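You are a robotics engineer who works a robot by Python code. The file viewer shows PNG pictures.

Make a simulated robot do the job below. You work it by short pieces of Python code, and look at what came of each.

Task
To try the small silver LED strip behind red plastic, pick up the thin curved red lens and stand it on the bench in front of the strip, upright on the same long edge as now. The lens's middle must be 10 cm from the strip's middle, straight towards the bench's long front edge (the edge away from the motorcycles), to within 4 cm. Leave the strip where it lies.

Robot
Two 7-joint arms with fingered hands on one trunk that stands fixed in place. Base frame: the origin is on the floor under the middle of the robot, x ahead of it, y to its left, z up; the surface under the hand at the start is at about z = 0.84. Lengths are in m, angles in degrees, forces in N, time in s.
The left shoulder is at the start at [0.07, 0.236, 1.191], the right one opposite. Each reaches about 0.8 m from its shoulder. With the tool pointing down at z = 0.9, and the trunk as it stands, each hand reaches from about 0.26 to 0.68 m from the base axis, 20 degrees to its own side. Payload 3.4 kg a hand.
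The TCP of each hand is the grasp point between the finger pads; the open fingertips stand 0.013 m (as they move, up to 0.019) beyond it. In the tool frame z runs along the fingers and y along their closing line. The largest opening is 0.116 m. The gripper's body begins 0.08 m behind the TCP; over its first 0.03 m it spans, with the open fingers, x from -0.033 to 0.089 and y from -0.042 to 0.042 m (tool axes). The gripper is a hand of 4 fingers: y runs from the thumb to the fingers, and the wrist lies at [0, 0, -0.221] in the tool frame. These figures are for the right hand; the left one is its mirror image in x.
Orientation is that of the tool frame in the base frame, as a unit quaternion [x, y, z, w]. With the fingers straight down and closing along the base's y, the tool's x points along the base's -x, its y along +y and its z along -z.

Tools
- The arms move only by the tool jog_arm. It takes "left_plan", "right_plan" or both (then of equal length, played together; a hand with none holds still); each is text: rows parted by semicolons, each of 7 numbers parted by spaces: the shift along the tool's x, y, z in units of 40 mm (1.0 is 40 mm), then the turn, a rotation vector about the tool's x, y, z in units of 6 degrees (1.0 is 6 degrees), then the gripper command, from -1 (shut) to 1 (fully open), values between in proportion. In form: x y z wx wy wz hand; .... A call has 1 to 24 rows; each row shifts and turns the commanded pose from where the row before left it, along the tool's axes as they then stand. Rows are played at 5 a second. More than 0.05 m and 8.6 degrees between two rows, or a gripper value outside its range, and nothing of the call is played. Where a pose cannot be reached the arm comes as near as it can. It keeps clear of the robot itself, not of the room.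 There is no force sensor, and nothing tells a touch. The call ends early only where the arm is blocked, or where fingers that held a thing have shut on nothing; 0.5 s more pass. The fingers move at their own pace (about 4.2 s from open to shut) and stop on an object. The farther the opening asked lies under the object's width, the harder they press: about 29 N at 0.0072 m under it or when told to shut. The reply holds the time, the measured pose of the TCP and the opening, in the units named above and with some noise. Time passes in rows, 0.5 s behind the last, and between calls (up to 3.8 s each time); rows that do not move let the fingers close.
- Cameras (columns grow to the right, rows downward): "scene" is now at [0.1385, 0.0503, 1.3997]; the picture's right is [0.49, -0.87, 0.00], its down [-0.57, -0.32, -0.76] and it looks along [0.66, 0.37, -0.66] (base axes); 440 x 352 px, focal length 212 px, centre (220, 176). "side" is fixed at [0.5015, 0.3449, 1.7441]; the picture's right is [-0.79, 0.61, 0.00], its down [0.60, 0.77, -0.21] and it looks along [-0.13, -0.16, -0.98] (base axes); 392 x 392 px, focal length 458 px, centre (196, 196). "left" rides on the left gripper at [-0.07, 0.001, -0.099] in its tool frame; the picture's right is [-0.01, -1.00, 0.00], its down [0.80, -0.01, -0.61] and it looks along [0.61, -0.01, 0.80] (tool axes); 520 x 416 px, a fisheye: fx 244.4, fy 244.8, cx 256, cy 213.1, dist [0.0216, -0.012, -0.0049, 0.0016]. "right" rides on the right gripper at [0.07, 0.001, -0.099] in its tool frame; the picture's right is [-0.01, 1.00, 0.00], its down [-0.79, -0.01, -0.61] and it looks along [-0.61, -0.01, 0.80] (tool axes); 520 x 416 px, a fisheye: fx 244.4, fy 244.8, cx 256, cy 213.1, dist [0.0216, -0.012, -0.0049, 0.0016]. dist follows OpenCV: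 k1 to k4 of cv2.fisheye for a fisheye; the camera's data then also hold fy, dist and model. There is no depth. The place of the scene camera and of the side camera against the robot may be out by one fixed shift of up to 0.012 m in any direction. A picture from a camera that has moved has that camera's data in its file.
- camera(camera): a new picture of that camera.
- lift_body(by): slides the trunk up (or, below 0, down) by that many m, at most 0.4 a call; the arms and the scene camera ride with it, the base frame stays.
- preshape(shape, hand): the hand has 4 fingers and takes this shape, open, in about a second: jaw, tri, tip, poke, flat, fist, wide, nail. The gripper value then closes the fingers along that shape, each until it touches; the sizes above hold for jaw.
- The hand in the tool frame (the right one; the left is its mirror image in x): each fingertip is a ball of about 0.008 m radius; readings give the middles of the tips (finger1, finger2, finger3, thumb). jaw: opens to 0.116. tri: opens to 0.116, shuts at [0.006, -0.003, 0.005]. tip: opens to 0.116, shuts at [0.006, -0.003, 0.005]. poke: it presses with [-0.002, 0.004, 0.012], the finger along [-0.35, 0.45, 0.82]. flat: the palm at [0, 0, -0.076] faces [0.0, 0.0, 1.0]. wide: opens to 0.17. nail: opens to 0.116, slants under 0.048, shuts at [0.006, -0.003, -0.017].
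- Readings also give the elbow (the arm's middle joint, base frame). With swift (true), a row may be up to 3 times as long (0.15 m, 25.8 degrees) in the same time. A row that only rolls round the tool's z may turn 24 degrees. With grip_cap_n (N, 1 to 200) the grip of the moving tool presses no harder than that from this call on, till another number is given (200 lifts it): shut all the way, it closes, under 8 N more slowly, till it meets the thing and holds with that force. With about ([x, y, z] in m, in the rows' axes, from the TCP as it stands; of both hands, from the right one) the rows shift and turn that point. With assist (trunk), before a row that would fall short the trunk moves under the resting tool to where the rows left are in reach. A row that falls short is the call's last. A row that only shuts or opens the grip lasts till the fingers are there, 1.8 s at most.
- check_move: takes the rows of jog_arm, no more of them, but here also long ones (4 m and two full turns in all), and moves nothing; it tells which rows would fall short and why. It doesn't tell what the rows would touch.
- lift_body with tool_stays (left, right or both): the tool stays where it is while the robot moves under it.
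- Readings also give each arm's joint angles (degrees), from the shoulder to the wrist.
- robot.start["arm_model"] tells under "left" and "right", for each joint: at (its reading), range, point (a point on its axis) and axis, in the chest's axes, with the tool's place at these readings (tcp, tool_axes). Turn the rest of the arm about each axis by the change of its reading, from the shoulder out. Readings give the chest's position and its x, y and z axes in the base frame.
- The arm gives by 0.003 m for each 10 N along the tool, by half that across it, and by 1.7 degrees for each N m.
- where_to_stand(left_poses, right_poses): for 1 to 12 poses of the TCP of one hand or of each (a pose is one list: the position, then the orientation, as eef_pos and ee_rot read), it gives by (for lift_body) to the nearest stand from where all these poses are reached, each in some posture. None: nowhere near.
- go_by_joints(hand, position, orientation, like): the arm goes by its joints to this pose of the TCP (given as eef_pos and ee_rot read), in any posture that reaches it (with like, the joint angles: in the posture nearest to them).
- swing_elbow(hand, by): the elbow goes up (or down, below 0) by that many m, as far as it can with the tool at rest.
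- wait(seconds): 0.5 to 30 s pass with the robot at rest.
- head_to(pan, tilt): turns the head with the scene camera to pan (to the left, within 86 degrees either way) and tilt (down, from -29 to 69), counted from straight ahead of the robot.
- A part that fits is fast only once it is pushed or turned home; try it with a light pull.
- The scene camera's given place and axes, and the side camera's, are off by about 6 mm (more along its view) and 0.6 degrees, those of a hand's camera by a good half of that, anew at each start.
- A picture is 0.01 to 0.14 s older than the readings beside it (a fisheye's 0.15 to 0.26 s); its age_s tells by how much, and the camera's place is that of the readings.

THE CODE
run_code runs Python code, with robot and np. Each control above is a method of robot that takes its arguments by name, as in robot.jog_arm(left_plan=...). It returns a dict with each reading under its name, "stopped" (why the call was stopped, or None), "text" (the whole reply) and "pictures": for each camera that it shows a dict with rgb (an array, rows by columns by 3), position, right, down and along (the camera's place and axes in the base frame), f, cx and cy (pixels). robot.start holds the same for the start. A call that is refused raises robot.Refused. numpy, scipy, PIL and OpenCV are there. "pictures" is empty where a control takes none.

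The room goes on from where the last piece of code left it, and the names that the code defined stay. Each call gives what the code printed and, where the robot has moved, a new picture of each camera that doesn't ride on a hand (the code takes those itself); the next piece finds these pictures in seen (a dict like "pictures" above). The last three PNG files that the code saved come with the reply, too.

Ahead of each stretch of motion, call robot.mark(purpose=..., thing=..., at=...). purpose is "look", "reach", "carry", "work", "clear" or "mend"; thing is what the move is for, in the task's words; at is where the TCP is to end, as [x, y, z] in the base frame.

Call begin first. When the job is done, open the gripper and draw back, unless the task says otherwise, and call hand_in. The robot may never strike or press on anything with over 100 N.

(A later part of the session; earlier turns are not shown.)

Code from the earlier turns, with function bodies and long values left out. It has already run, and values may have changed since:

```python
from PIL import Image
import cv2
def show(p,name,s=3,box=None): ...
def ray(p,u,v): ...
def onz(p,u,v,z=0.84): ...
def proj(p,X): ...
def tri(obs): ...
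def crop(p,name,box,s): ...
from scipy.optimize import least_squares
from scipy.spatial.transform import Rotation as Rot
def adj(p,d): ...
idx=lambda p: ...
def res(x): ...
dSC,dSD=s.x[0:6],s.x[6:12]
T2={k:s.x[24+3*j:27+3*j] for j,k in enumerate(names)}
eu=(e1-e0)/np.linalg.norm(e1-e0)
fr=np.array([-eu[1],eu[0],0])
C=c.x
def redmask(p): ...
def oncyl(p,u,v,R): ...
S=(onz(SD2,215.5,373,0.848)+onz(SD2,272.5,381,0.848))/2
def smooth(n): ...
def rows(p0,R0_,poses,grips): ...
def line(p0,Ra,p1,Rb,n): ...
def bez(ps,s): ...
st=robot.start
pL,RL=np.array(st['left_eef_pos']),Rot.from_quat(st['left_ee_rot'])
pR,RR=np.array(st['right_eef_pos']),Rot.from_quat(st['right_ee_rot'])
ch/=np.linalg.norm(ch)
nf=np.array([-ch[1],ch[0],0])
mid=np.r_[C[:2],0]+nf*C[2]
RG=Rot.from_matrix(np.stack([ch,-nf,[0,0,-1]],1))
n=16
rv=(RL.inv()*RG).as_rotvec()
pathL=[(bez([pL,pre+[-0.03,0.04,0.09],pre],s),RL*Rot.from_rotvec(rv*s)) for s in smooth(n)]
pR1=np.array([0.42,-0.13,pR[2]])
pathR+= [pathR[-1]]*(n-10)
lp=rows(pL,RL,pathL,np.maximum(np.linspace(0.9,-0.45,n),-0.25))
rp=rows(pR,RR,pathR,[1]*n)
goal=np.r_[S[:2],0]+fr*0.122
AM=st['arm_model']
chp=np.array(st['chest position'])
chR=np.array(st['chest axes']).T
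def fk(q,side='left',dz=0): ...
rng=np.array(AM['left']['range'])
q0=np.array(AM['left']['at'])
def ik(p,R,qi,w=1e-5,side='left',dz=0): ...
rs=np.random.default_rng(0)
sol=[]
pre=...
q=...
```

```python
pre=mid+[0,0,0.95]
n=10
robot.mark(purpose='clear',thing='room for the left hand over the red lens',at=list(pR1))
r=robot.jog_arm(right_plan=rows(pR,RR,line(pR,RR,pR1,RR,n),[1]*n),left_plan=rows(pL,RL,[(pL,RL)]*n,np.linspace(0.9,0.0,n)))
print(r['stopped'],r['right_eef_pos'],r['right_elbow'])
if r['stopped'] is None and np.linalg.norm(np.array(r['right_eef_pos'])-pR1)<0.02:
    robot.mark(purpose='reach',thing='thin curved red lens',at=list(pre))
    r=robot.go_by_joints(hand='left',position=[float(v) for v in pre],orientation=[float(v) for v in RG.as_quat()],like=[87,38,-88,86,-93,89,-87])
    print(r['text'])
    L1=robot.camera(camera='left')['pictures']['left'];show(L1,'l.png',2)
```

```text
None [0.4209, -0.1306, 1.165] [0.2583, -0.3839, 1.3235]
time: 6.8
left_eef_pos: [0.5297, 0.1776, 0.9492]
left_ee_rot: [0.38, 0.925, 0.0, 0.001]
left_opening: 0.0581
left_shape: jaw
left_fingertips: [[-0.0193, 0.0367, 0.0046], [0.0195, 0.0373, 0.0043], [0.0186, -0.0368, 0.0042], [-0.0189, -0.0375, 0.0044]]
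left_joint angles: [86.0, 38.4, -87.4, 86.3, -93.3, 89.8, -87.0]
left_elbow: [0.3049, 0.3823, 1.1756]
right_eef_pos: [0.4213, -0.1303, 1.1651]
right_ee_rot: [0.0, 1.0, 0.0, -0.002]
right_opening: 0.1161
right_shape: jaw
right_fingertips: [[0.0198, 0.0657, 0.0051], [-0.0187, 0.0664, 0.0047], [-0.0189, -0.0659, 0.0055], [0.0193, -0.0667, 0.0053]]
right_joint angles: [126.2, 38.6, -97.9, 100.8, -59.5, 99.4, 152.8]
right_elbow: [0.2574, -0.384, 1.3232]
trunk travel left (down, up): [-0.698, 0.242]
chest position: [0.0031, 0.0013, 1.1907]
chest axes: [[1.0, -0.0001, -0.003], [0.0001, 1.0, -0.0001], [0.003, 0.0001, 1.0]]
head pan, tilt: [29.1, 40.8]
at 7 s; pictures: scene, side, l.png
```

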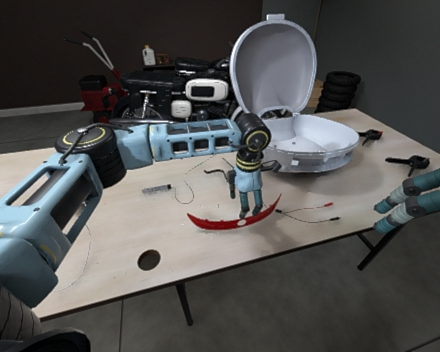

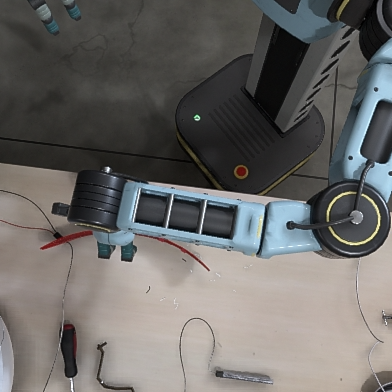

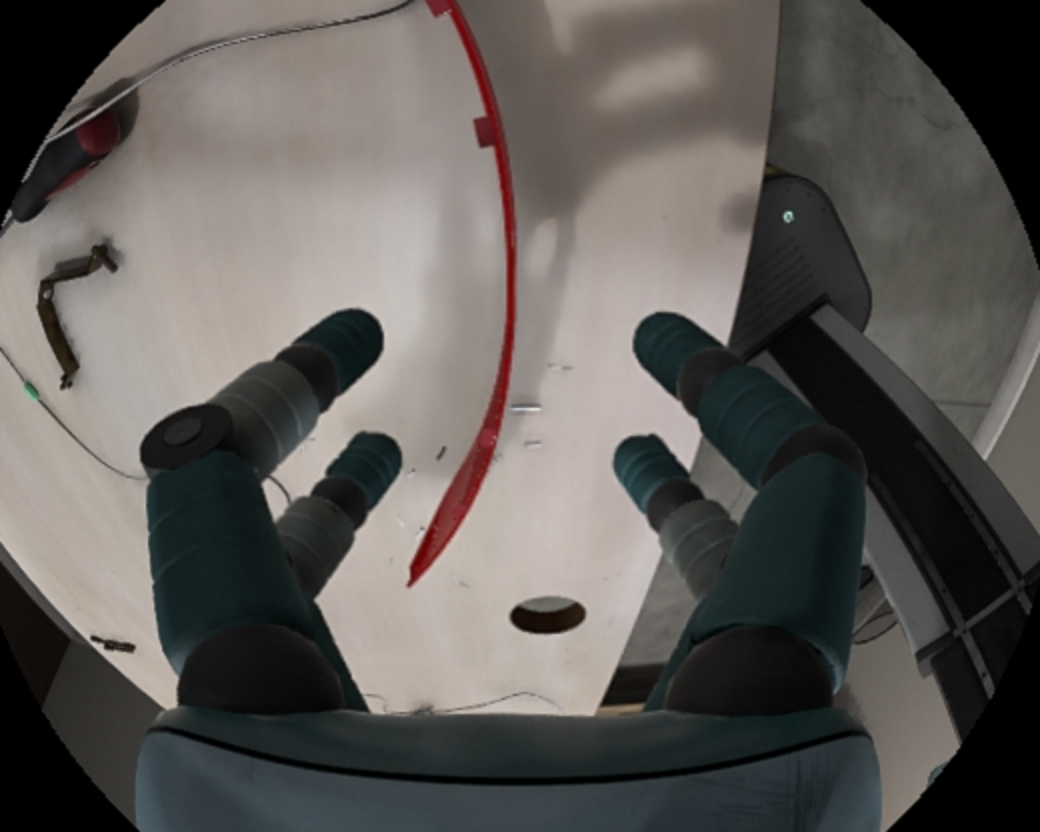

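```python
def lenspts(m,ss,z,u=None,n_=None):
    u=ch if u is None else u; n_=nf if n_ is None else n_
    return np.array([np.r_[m[:2],z]+u*s-n_*(C[2]-np.sqrt(C[2]**2-s*s)) for s in ss])
def overlay(p,name,sets,s=3,box=None):
    a=np.array(Image.fromarray(p['rgb']).resize((p['rgb'].shape[1]*s,p['rgb'].shape[0]*s),Image.BICUBIC))
    for X,col in sets:
        for u,v in proj(p,X): cv2.circle(a,(int((u+.5)*s),int((v+.5)*s)),2,col,-1)
    im=Image.fromarray(a)
    if box: im=im.crop([b*s for b in box])
    im.save(name)
pc,Rc=np.array(r['left_eef_pos']),Rot.from_quat(r['left_ee_rot'])
tips=pc+Rc.apply(r['left_fingertips'])
ss=np.linspace(-0.12,0.12,13)
overlay(L1,'l.png',[(lenspts(mid,ss,0.877),(0,255,0)),(lenspts(mid,ss,0.839),(0,0,255)),(tips,(255,255,0)),(np.array([T2[k] for k in['tipL','tab1','tab2','tab3','tab4','white','bit']]),(0,255,255))],4,(140,0,380,310))
m=redmask(L1)
for v in range(80,190,10):
    us=np.where(m[v,220:290])[0]+220
    a=onz(L1,us.min()-.5,v,0.865)-mid;b=onz(L1,us.max()+.5,v,0.865)-mid
    print(v,round(a@ch,4),round(a@nf,4),round(b@nf,4))
```

```text
80 -0.0502 -0.0058 -0.0014
90 -0.0426 -0.0043 0.0001
100 -0.0349 -0.0035 0.0009
110 -0.0271 -0.0028 0.0017
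120 -0.0192 -0.002 0.0018
130 -0.011 -0.0019 0.0019
140 -0.0027 -0.0019 0.002
150 0.006 -0.0019 0.0022
160 0.015 -0.0018 0.0023
170 0.0243 -0.0026 0.0016
180 0.034 -0.0044 0.0008
at 7 s; pictures: l.png
```

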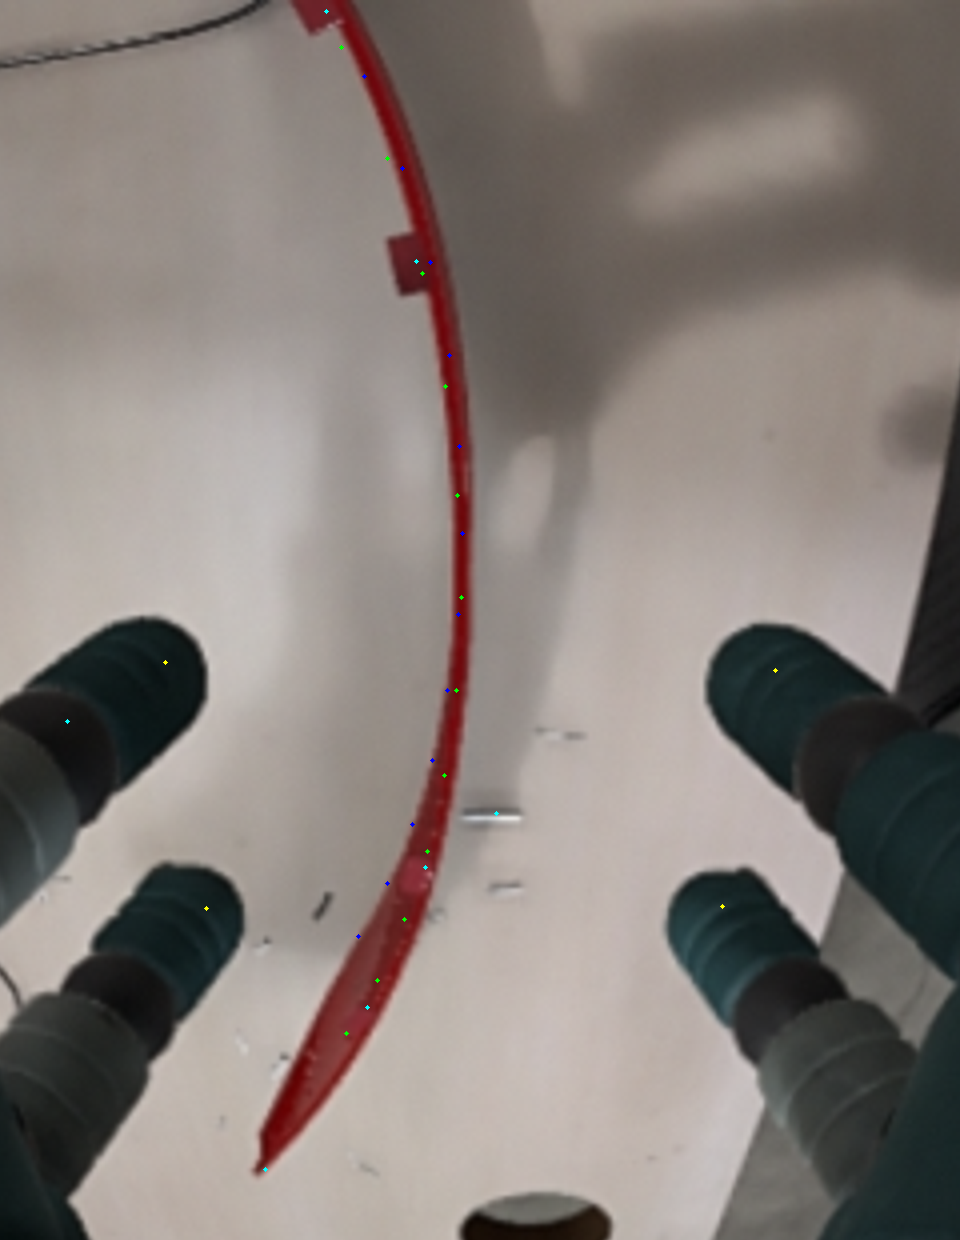

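```python
gp=mid+[0,0,0.866]
robot.mark(purpose='reach',thing='thin curved red lens',at=list(gp))
n=7
path=line(pre,RG,gp,RG,n)+[(gp,RG)]*2
g=list(np.linspace(-0.09,-0.6,n))+[-1,-1]
r=robot.jog_arm(left_plan=rows(pre,RG,path,g),grip_cap_n=12)
print(r['stopped'],r['left_eef_pos'],r['left_ee_rot'],r['left_opening'],r['left_fingertips'])
L3=robot.camera(camera='left')['pictures']['left']
overlay(L3,'l.png',[(lenspts(mid,ss,0.877),(0,255,0)),(lenspts(mid,ss,0.839),(0,0,255)),(np.array([T2[k] for k in['tipL','tab1','tab2','tab3','tab4','white','bit']]),(0,255,255))],2)
```

```text
None [0.5288, 0.1788, 0.8656] [0.38, 0.925, 0.0, 0.001] 0.0 [[-0.0194, 0.0086, 0.0039], [0.019, 0.0071, 0.0035], [0.0185, -0.0068, 0.0038], [-0.0187, -0.0058, 0.0034]]
at 10 s; pictures: scene, side, l.png
```

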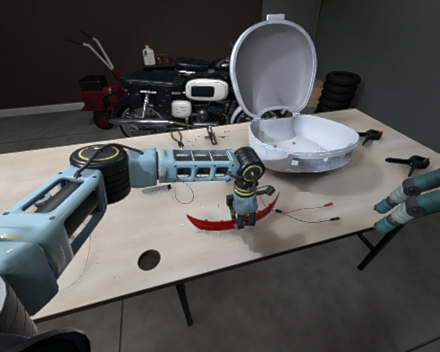

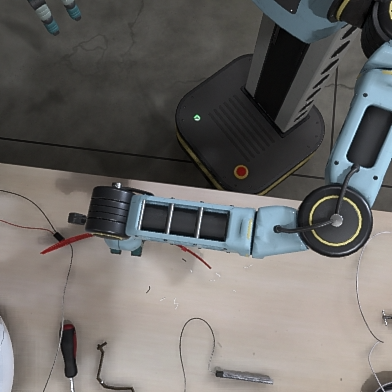

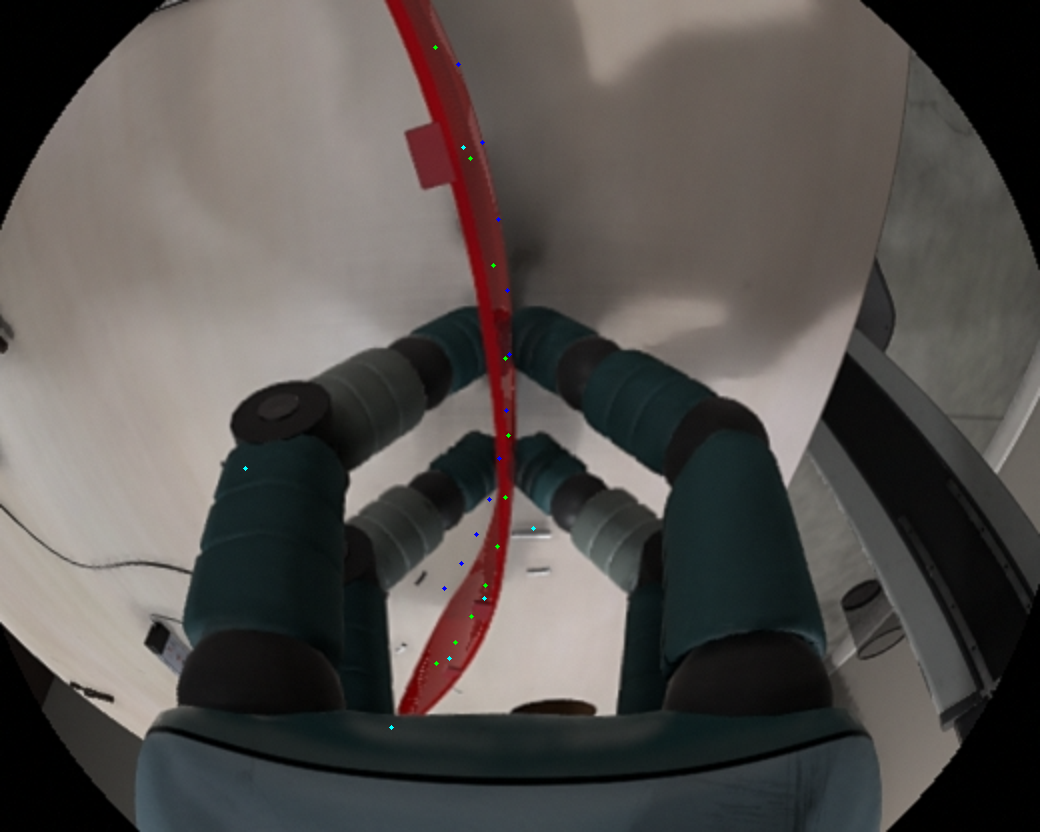

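```python
up=gp+[0,0,0.04]
robot.mark(purpose='carry',thing='thin curved red lens',at=list(goal+[0,0,0.866]))
n=5
r=robot.jog_arm(left_plan=rows(gp,RG,line(gp,RG,up,RG,n),[-1]*n))
print(r['stopped'],r['left_eef_pos'],r['left_ee_rot'],r['left_opening'],r['left_fingertips'])
L4=robot.camera(camera='left')['pictures']['left'];show(L4,'l.png',2)
sc=robot.camera(camera='scene')['pictures']['scene'];sd=robot.camera(camera='side')['pictures']['side']
crop(sc,'a.png',(130,160,300,250),7); crop(sd,'b.png',(20,200,230,300),6)
```

```text
None [0.5323, 0.1797, 0.9059] [0.381, 0.925, 0.0, 0.001] 0.0 [[-0.0194, 0.0086, 0.0039], [0.019, 0.0071, 0.0035], [0.0185, -0.0068, 0.0038], [-0.0187, -0.0058, 0.0034]]
at 12 s; pictures: scene, side, l.png, a.png, b.png
```

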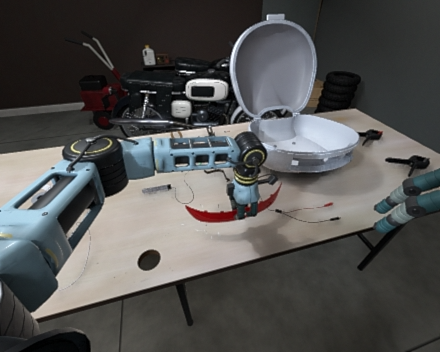

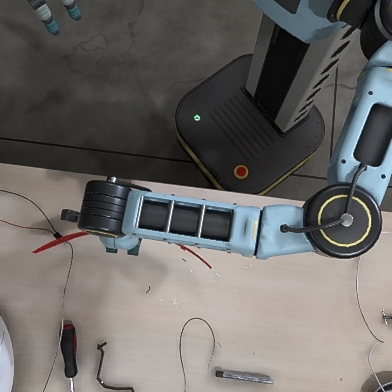

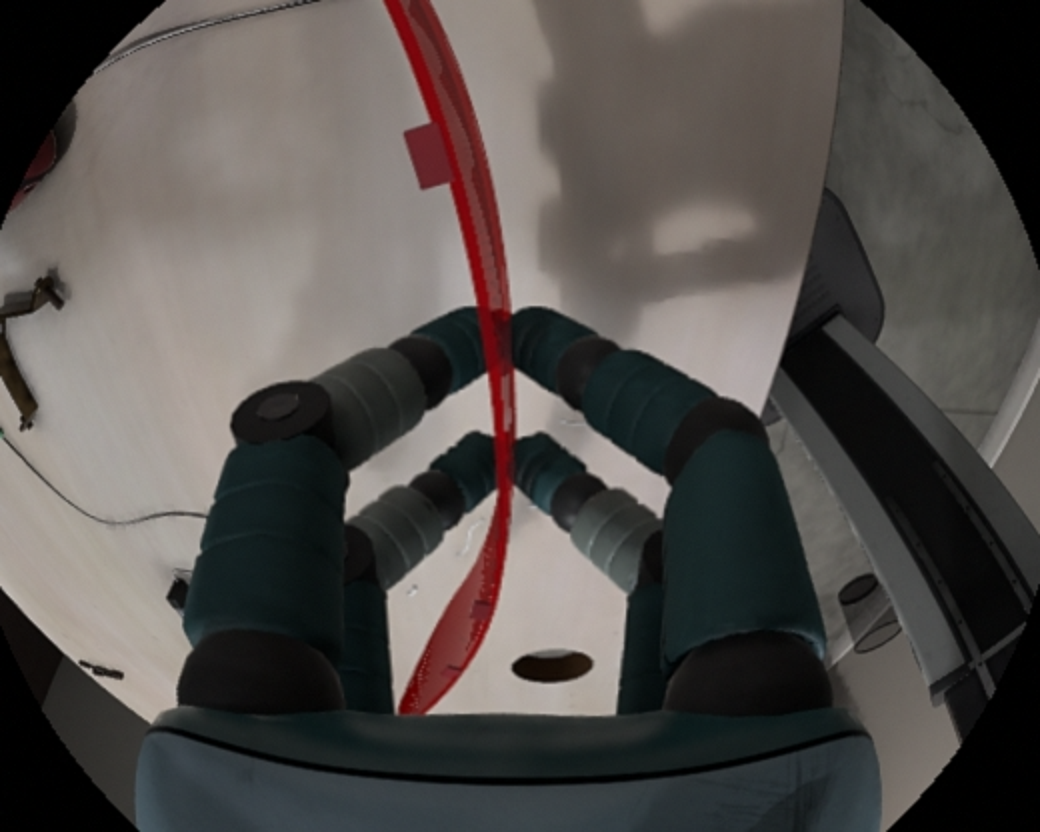

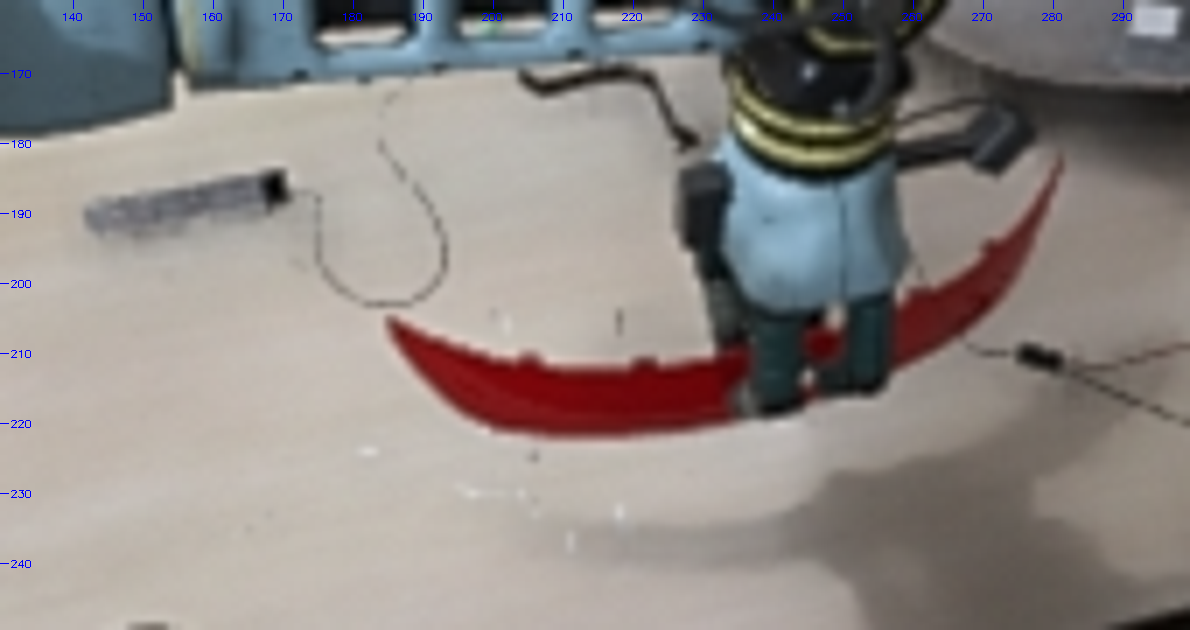

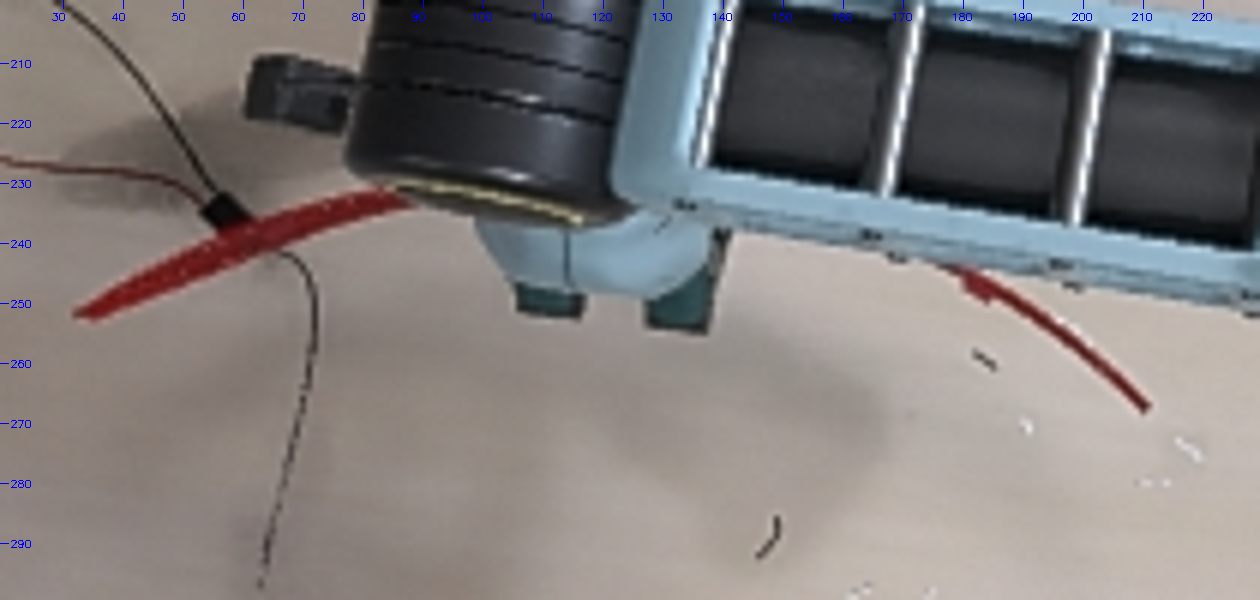

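```python
sc2,sd2=adj(sc,dSC),adj(sd,dSD)
tl,e1_=tri([(sc2,185,204.7),(sd2,211,267.7)]);tr,e2_=tri([(sc2,281.3,181.3),(sd2,32.5,252.3)])
print(tl,e1_,tr,e2_)
c2=tl-tr;yaw=np.arctan2(eu[1],eu[0])-np.arctan2(c2[1],c2[0]);print('yaw needed',np.degrees(yaw),'chord mid rel TCP',((tl+tr)/2-r['left_eef_pos'])@np.array([eu,fr]).T)
RP=Rot.from_rotvec([0,0,yaw])*RG
hov=goal+[0,0,0.880]
n=13
rv=(RG.inv()*RP).as_rotvec()
path=[(bez([up,up+0.15*(goal-mid)+[0,0,0.02],hov-0.03*(goal-mid)+[0,0,0.05],hov],s),RG*Rot.from_rotvec(rv*s)) for s in smooth(n)]
lp=rows(up,RG,path,[-1]*n)
print(max(np.linalg.norm(a[0]-b[0]) for a,b in zip(path[1:],path[:-1])))
print(robot.check_move(left_plan=lp+'; 0 0 0.35 0 0 0 -1')['text'])
```

```text
[0.4531 0.3277 0.9339] [0.0003, 0.0003] [0.6854 0.1151 0.9362] [0.0012, 0.0012]
yaw needed -2.223272478464047 chord mid rel TCP [ 0.0031 -0.0556]
0.04258698612463442
every row is in reach
left fingertips at the last pose, as now bent (base frame): [[0.455, 0.425, 0.862], [0.428, 0.452, 0.862], [0.418, 0.443, 0.862], [0.445, 0.416, 0.862]]
at 12 s; pictures: scene, side
```

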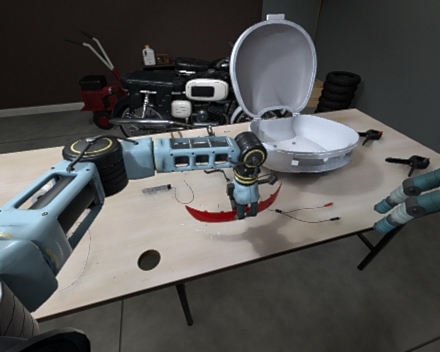

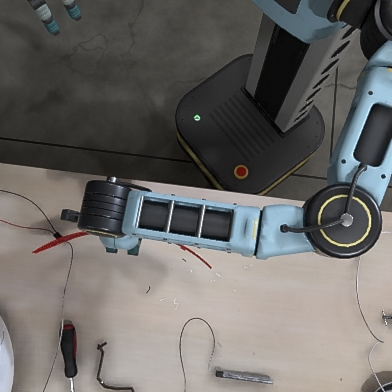

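```python
robot.mark(purpose='carry',thing='thin curved red lens',at=list(goal+[0,0,0.866]))
r=robot.jog_arm(left_plan=lp)
print(r['stopped'],r['left_eef_pos'],r['left_ee_rot'],r['left_opening'],r['left_fingertips'],hov)
L5=robot.camera(camera='left')['pictures']['left'];show(L5,'l.png',2)
sc=robot.camera(camera='scene')['pictures']['scene'];sd=robot.camera(camera='side')['pictures']['side']
crop(sc,'a.png',(70,150,240,250),7); crop(sd,'b.png',(140,270,350,392),6)
```

```text
None [0.4373, 0.4342, 0.879] [0.401, 0.916, -0.001, -0.001] 0.0 [[-0.0194, 0.0086, 0.0039], [0.019, 0.0071, 0.0035], [0.0185, -0.0068, 0.0038], [-0.0187, -0.0058, 0.0034]] [0.4363 0.4337 0.88  ]
at 15 s; pictures: scene, side, l.png, a.png, b.png
```

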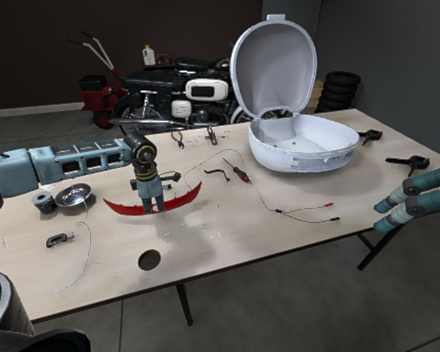

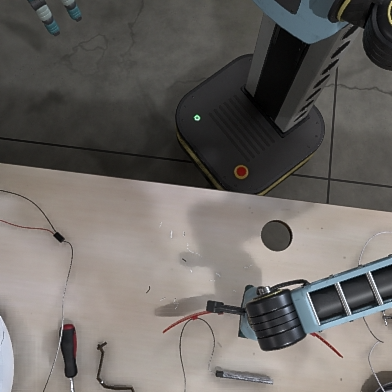

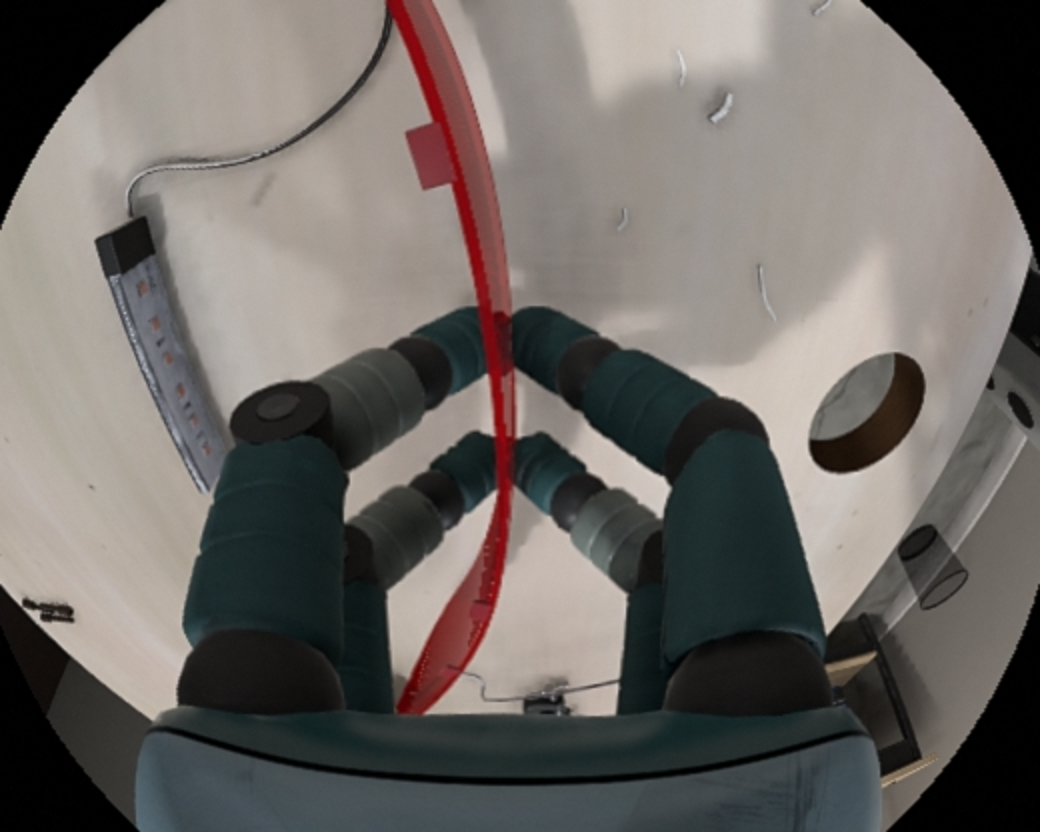

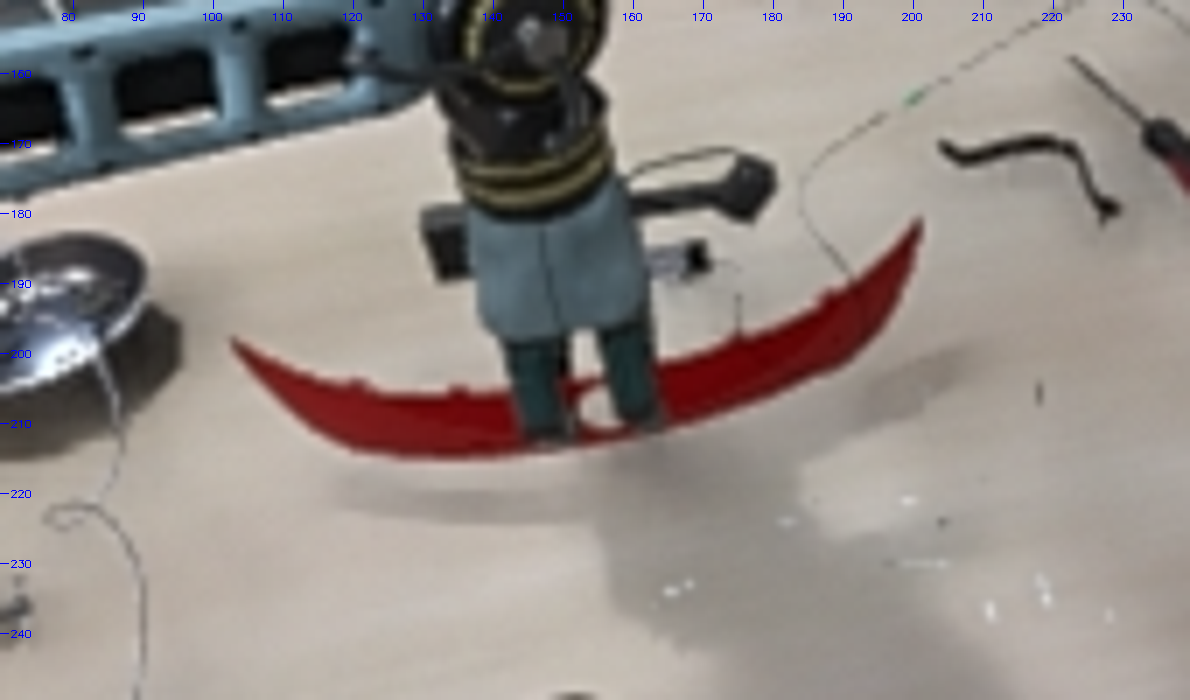

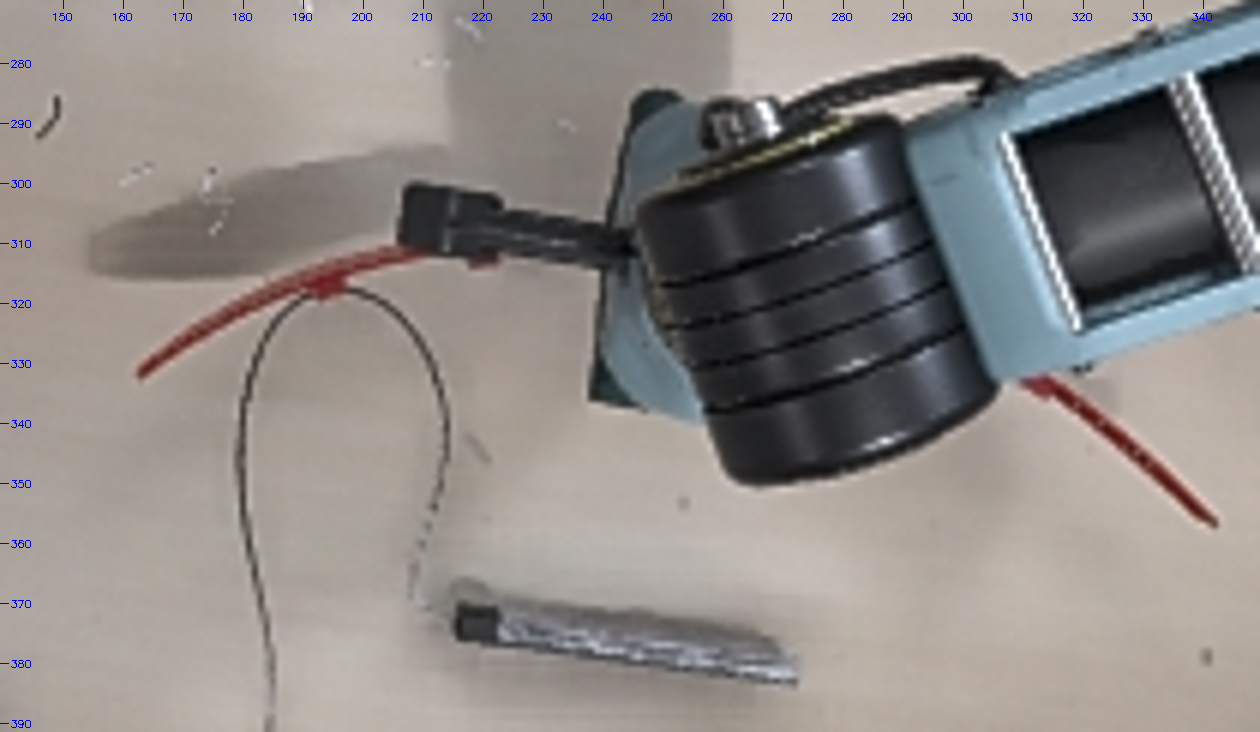

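```python
pl=goal+[0,0,0.8655]
n=4
r=robot.jog_arm(left_plan=rows(hov,RP,line(hov,RP,pl,RP,n),[-1]*n))
print(r['stopped'],r['left_eef_pos'],r['left_ee_rot'],r['left_opening'],r['left_fingertips'])
L6=robot.camera(camera='left')['pictures']['left'];show(L6,'l.png',2)
sc=robot.camera(camera='scene')['pictures']['scene'];sd=robot.camera(camera='side')['pictures']['side']
crop(sc,'a.png',(70,150,240,250),7); crop(sd,'b.png',(140,270,350,392),6)
```

```text
None [0.4364, 0.4319, 0.8651] [0.401, 0.916, -0.002, -0.001] 0.0 [[-0.019, 0.004, 0.0029], [0.019, 0.0071, 0.0035], [0.0185, -0.0068, 0.0038], [-0.0185, -0.0052, 0.0039]]
at 17 s; pictures: scene, side, l.png, a.png, b.png
```

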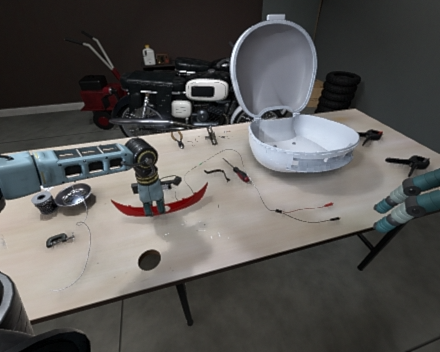

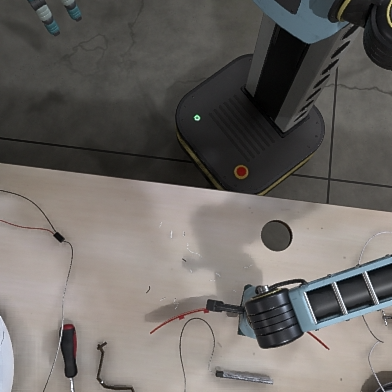

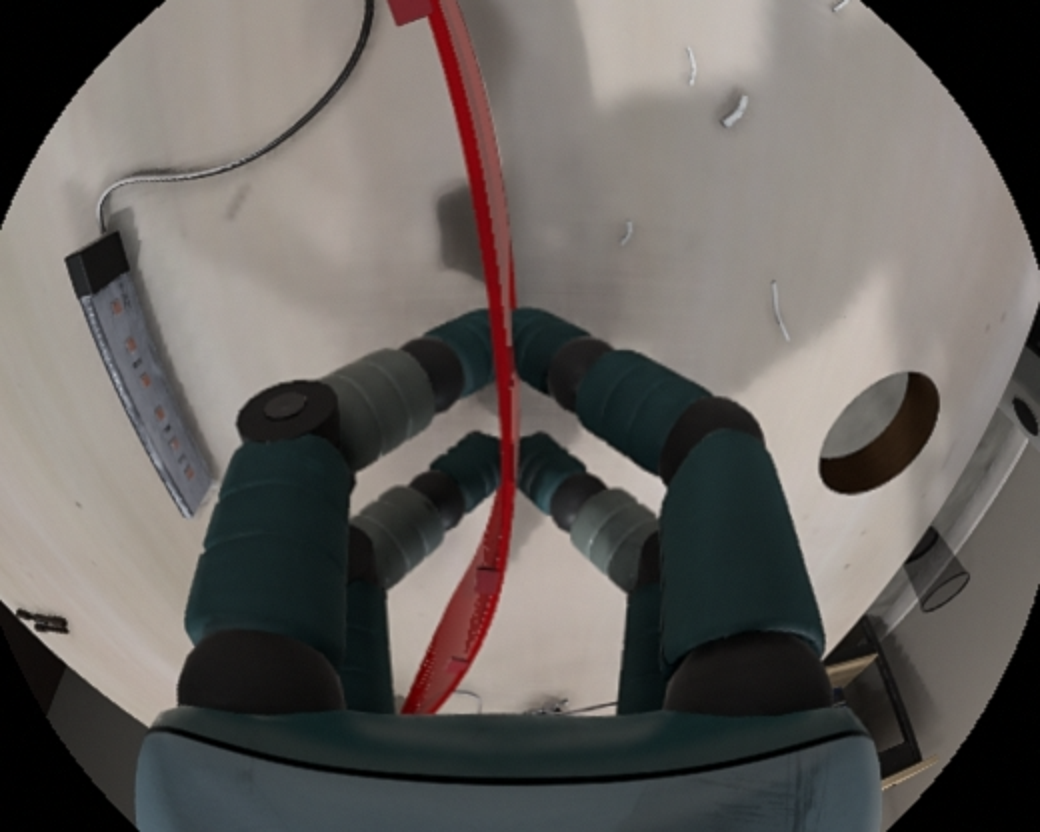

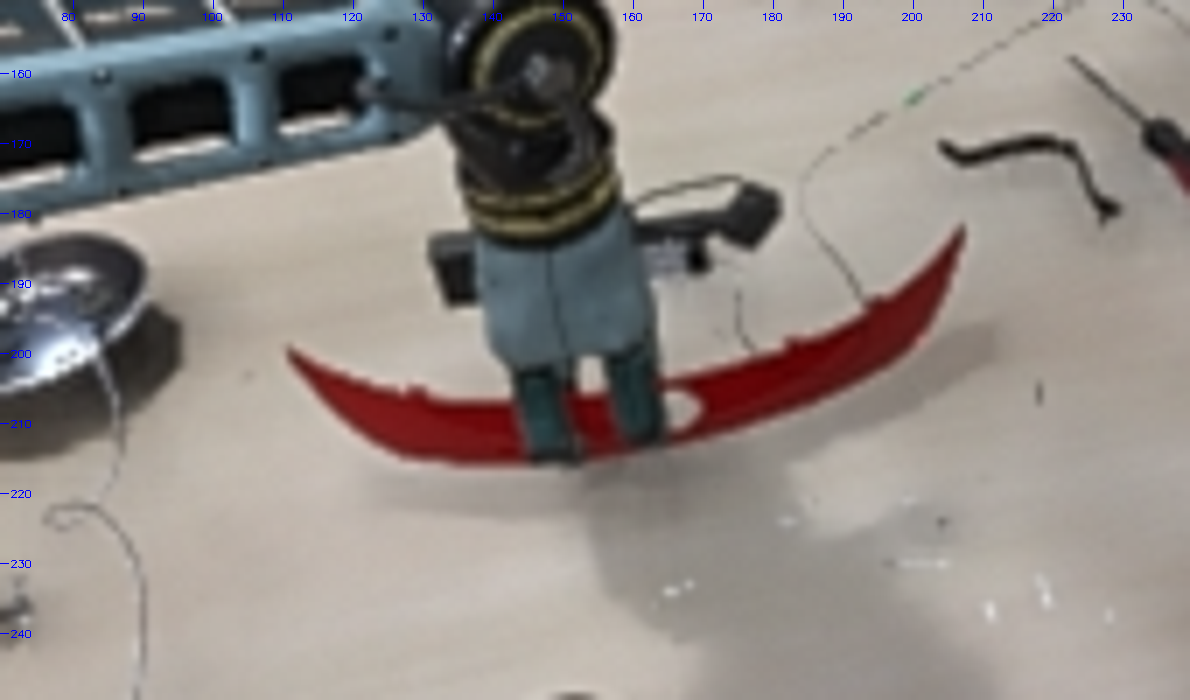

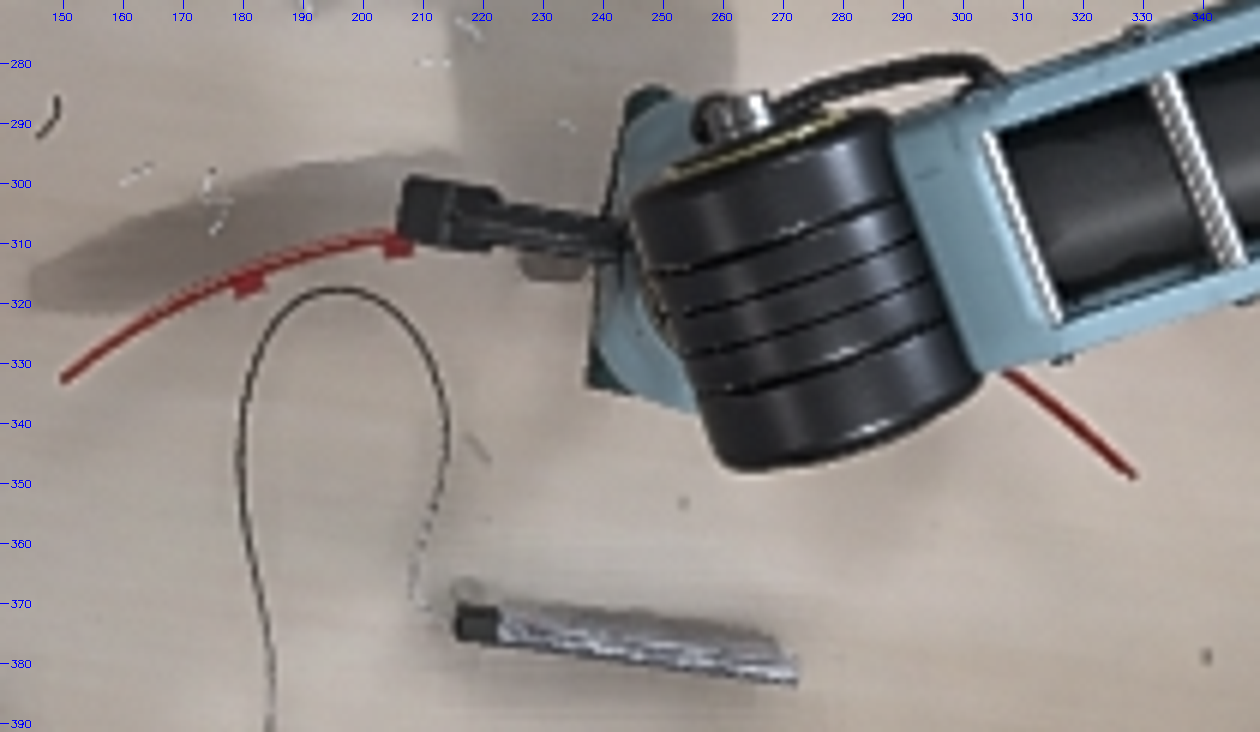

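```python
sc2,sd2=adj(sc,dSC),adj(sd,dSD)
B=np.array([eu,fr,[0,0,1]]).T;S0=np.r_[S[:2],0]
def rep(name,obs):
    X,e=tri(obs);print(name,(X-S0)@B,e);return X
print('hover (previous)')
rep('tl',[(sc2,102.5,197.8),(sd2,342.3,357)]);rep('tr',[(sc2,201,180.7),(sd2,162.6,332.3)])
print('now')
tl=rep('tl',[(sc2,110.5,199),(sd2,329,349)]);tr=rep('tr',[(sc2,207.4,182),(sd2,150,333)])
rep('tab4',[(sc2,194.7,192.7),(sd2,181,317)]);rep('tab3',[(sc2,183.2,198.6),(sd2,206,310.8)])
print('orig',[(k,T2[k][2]) for k in['tipL','tipR','tab4','tab3']])
print('tcp',(np.array(r['left_eef_pos'])-S0)@B)
rr=robot.camera(camera='scene');print(rr.get('left_fingertips'),rr.get('left_eef_pos'))
fs=[robot.camera(camera='scene')['pictures']['scene'] for i in range(4)]
av=dict(fs[0]);av['rgb']=np.mean([f['rgb'] for f in fs],0).astype(np.uint8)
crop(av,'a.png',(100,170,220,235),10)
L7=robot.camera(camera='left')['pictures']['left'];crop(L7,'l.png',(180,80,330,300),5)
```

```text
hover (previous)
tl [0.1578 0.0632 0.9085] [0.0008, 0.0008]
tr [-0.1572  0.065   0.905 ] [0.0006, 0.0006]
now
tl [0.1343 0.0734 0.9066] [0.0011, 0.0011]
tr [-0.1806  0.0595  0.8882] [0.0008, 0.0008]
tab4 [-0.1285  0.0936  0.8819] [0.0001, 0.0001]
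tab3 [-0.0857  0.1102  0.882 ] [0.0011, 0.0011]
orig [('tipL', np.float64(0.8948436965646721)), ('tipR', np.float64(0.8939132431069148)), ('tab4', np.float64(0.8810333150841403)), ('tab3', np.float64(0.8796676373280362))]
tcp [-0.0013  0.1232  0.8651]
None None
at 17 s; pictures: a.png, l.png
```

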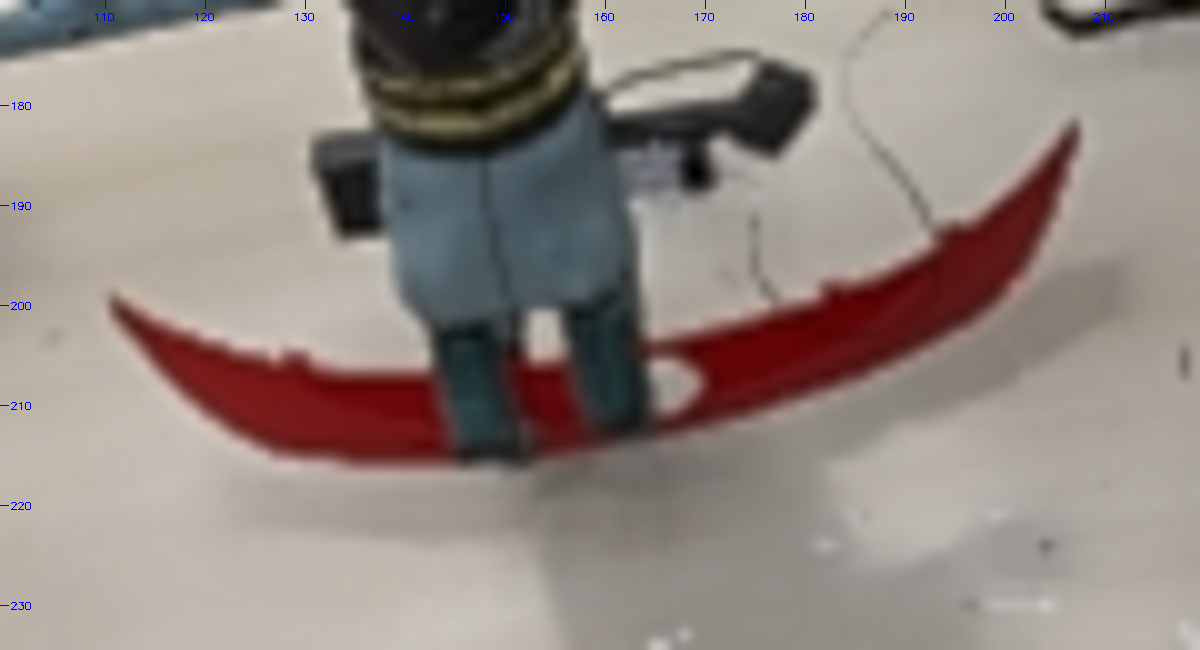

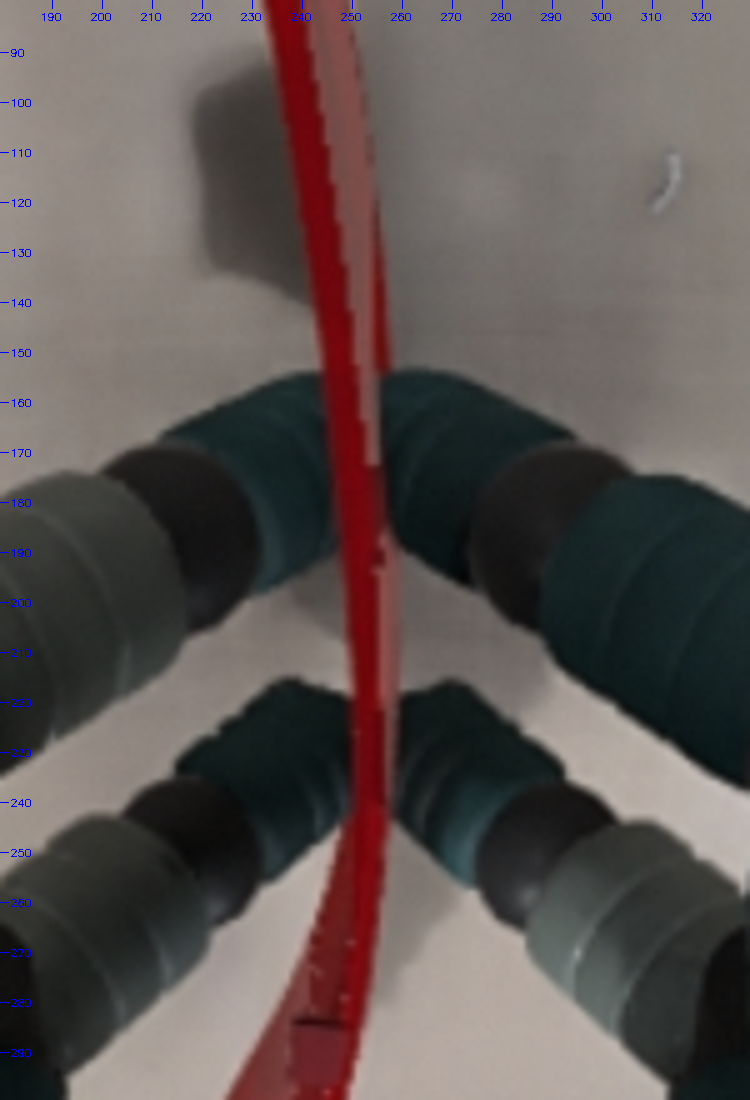

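```python
piv=S0-0.0255*eu+0.122*fr+[0,0,0.845]
dR=Rot.from_rotvec([0,0,np.radians(-2.5)])*Rot.from_rotvec(fr*np.radians(2.9))
path=[]
for s_,dz in zip([0.1,0.4,0.8,1,1],[0.003,0.004,0.002,-0.002,-0.005]):
    Rs=Rot.from_rotvec(dR.as_rotvec()*s_)
    path.append((piv+Rs.apply(pl-piv)+0.02*eu*s_+[0,0,dz],Rs*RP))
pl2,RP2=path[-1];print(pl2)
robot.mark(purpose='mend',thing='thin curved red lens',at=list(pl2))
r=robot.jog_arm(left_plan=rows(pl,RP,path,[-1]*5))
print(r['stopped'],r['left_eef_pos'],r['left_ee_rot'],r['left_opening'],r['left_fingertips'])
L8=robot.camera(camera='left')['pictures']['left'];show(L8,'l.png',2)
sc=robot.camera(camera='scene')['pictures']['scene'];sd=robot.camera(camera='side')['pictures']['side']
crop(sc,'a.png',(70,150,240,250),7); crop(sd,'b.png',(140,270,350,392),6)
```

```text
[0.4222 0.4493 0.8592]
None [0.4212, 0.4507, 0.8596] [0.418, 0.908, -0.012, 0.022] 0.0 [[-0.019, 0.004, 0.0029], [0.019, 0.0071, 0.0035], [0.0185, -0.0068, 0.0038], [-0.0189, -0.0041, 0.0029]]
at 18 s; pictures: scene, side, l.png, a.png, b.png
```

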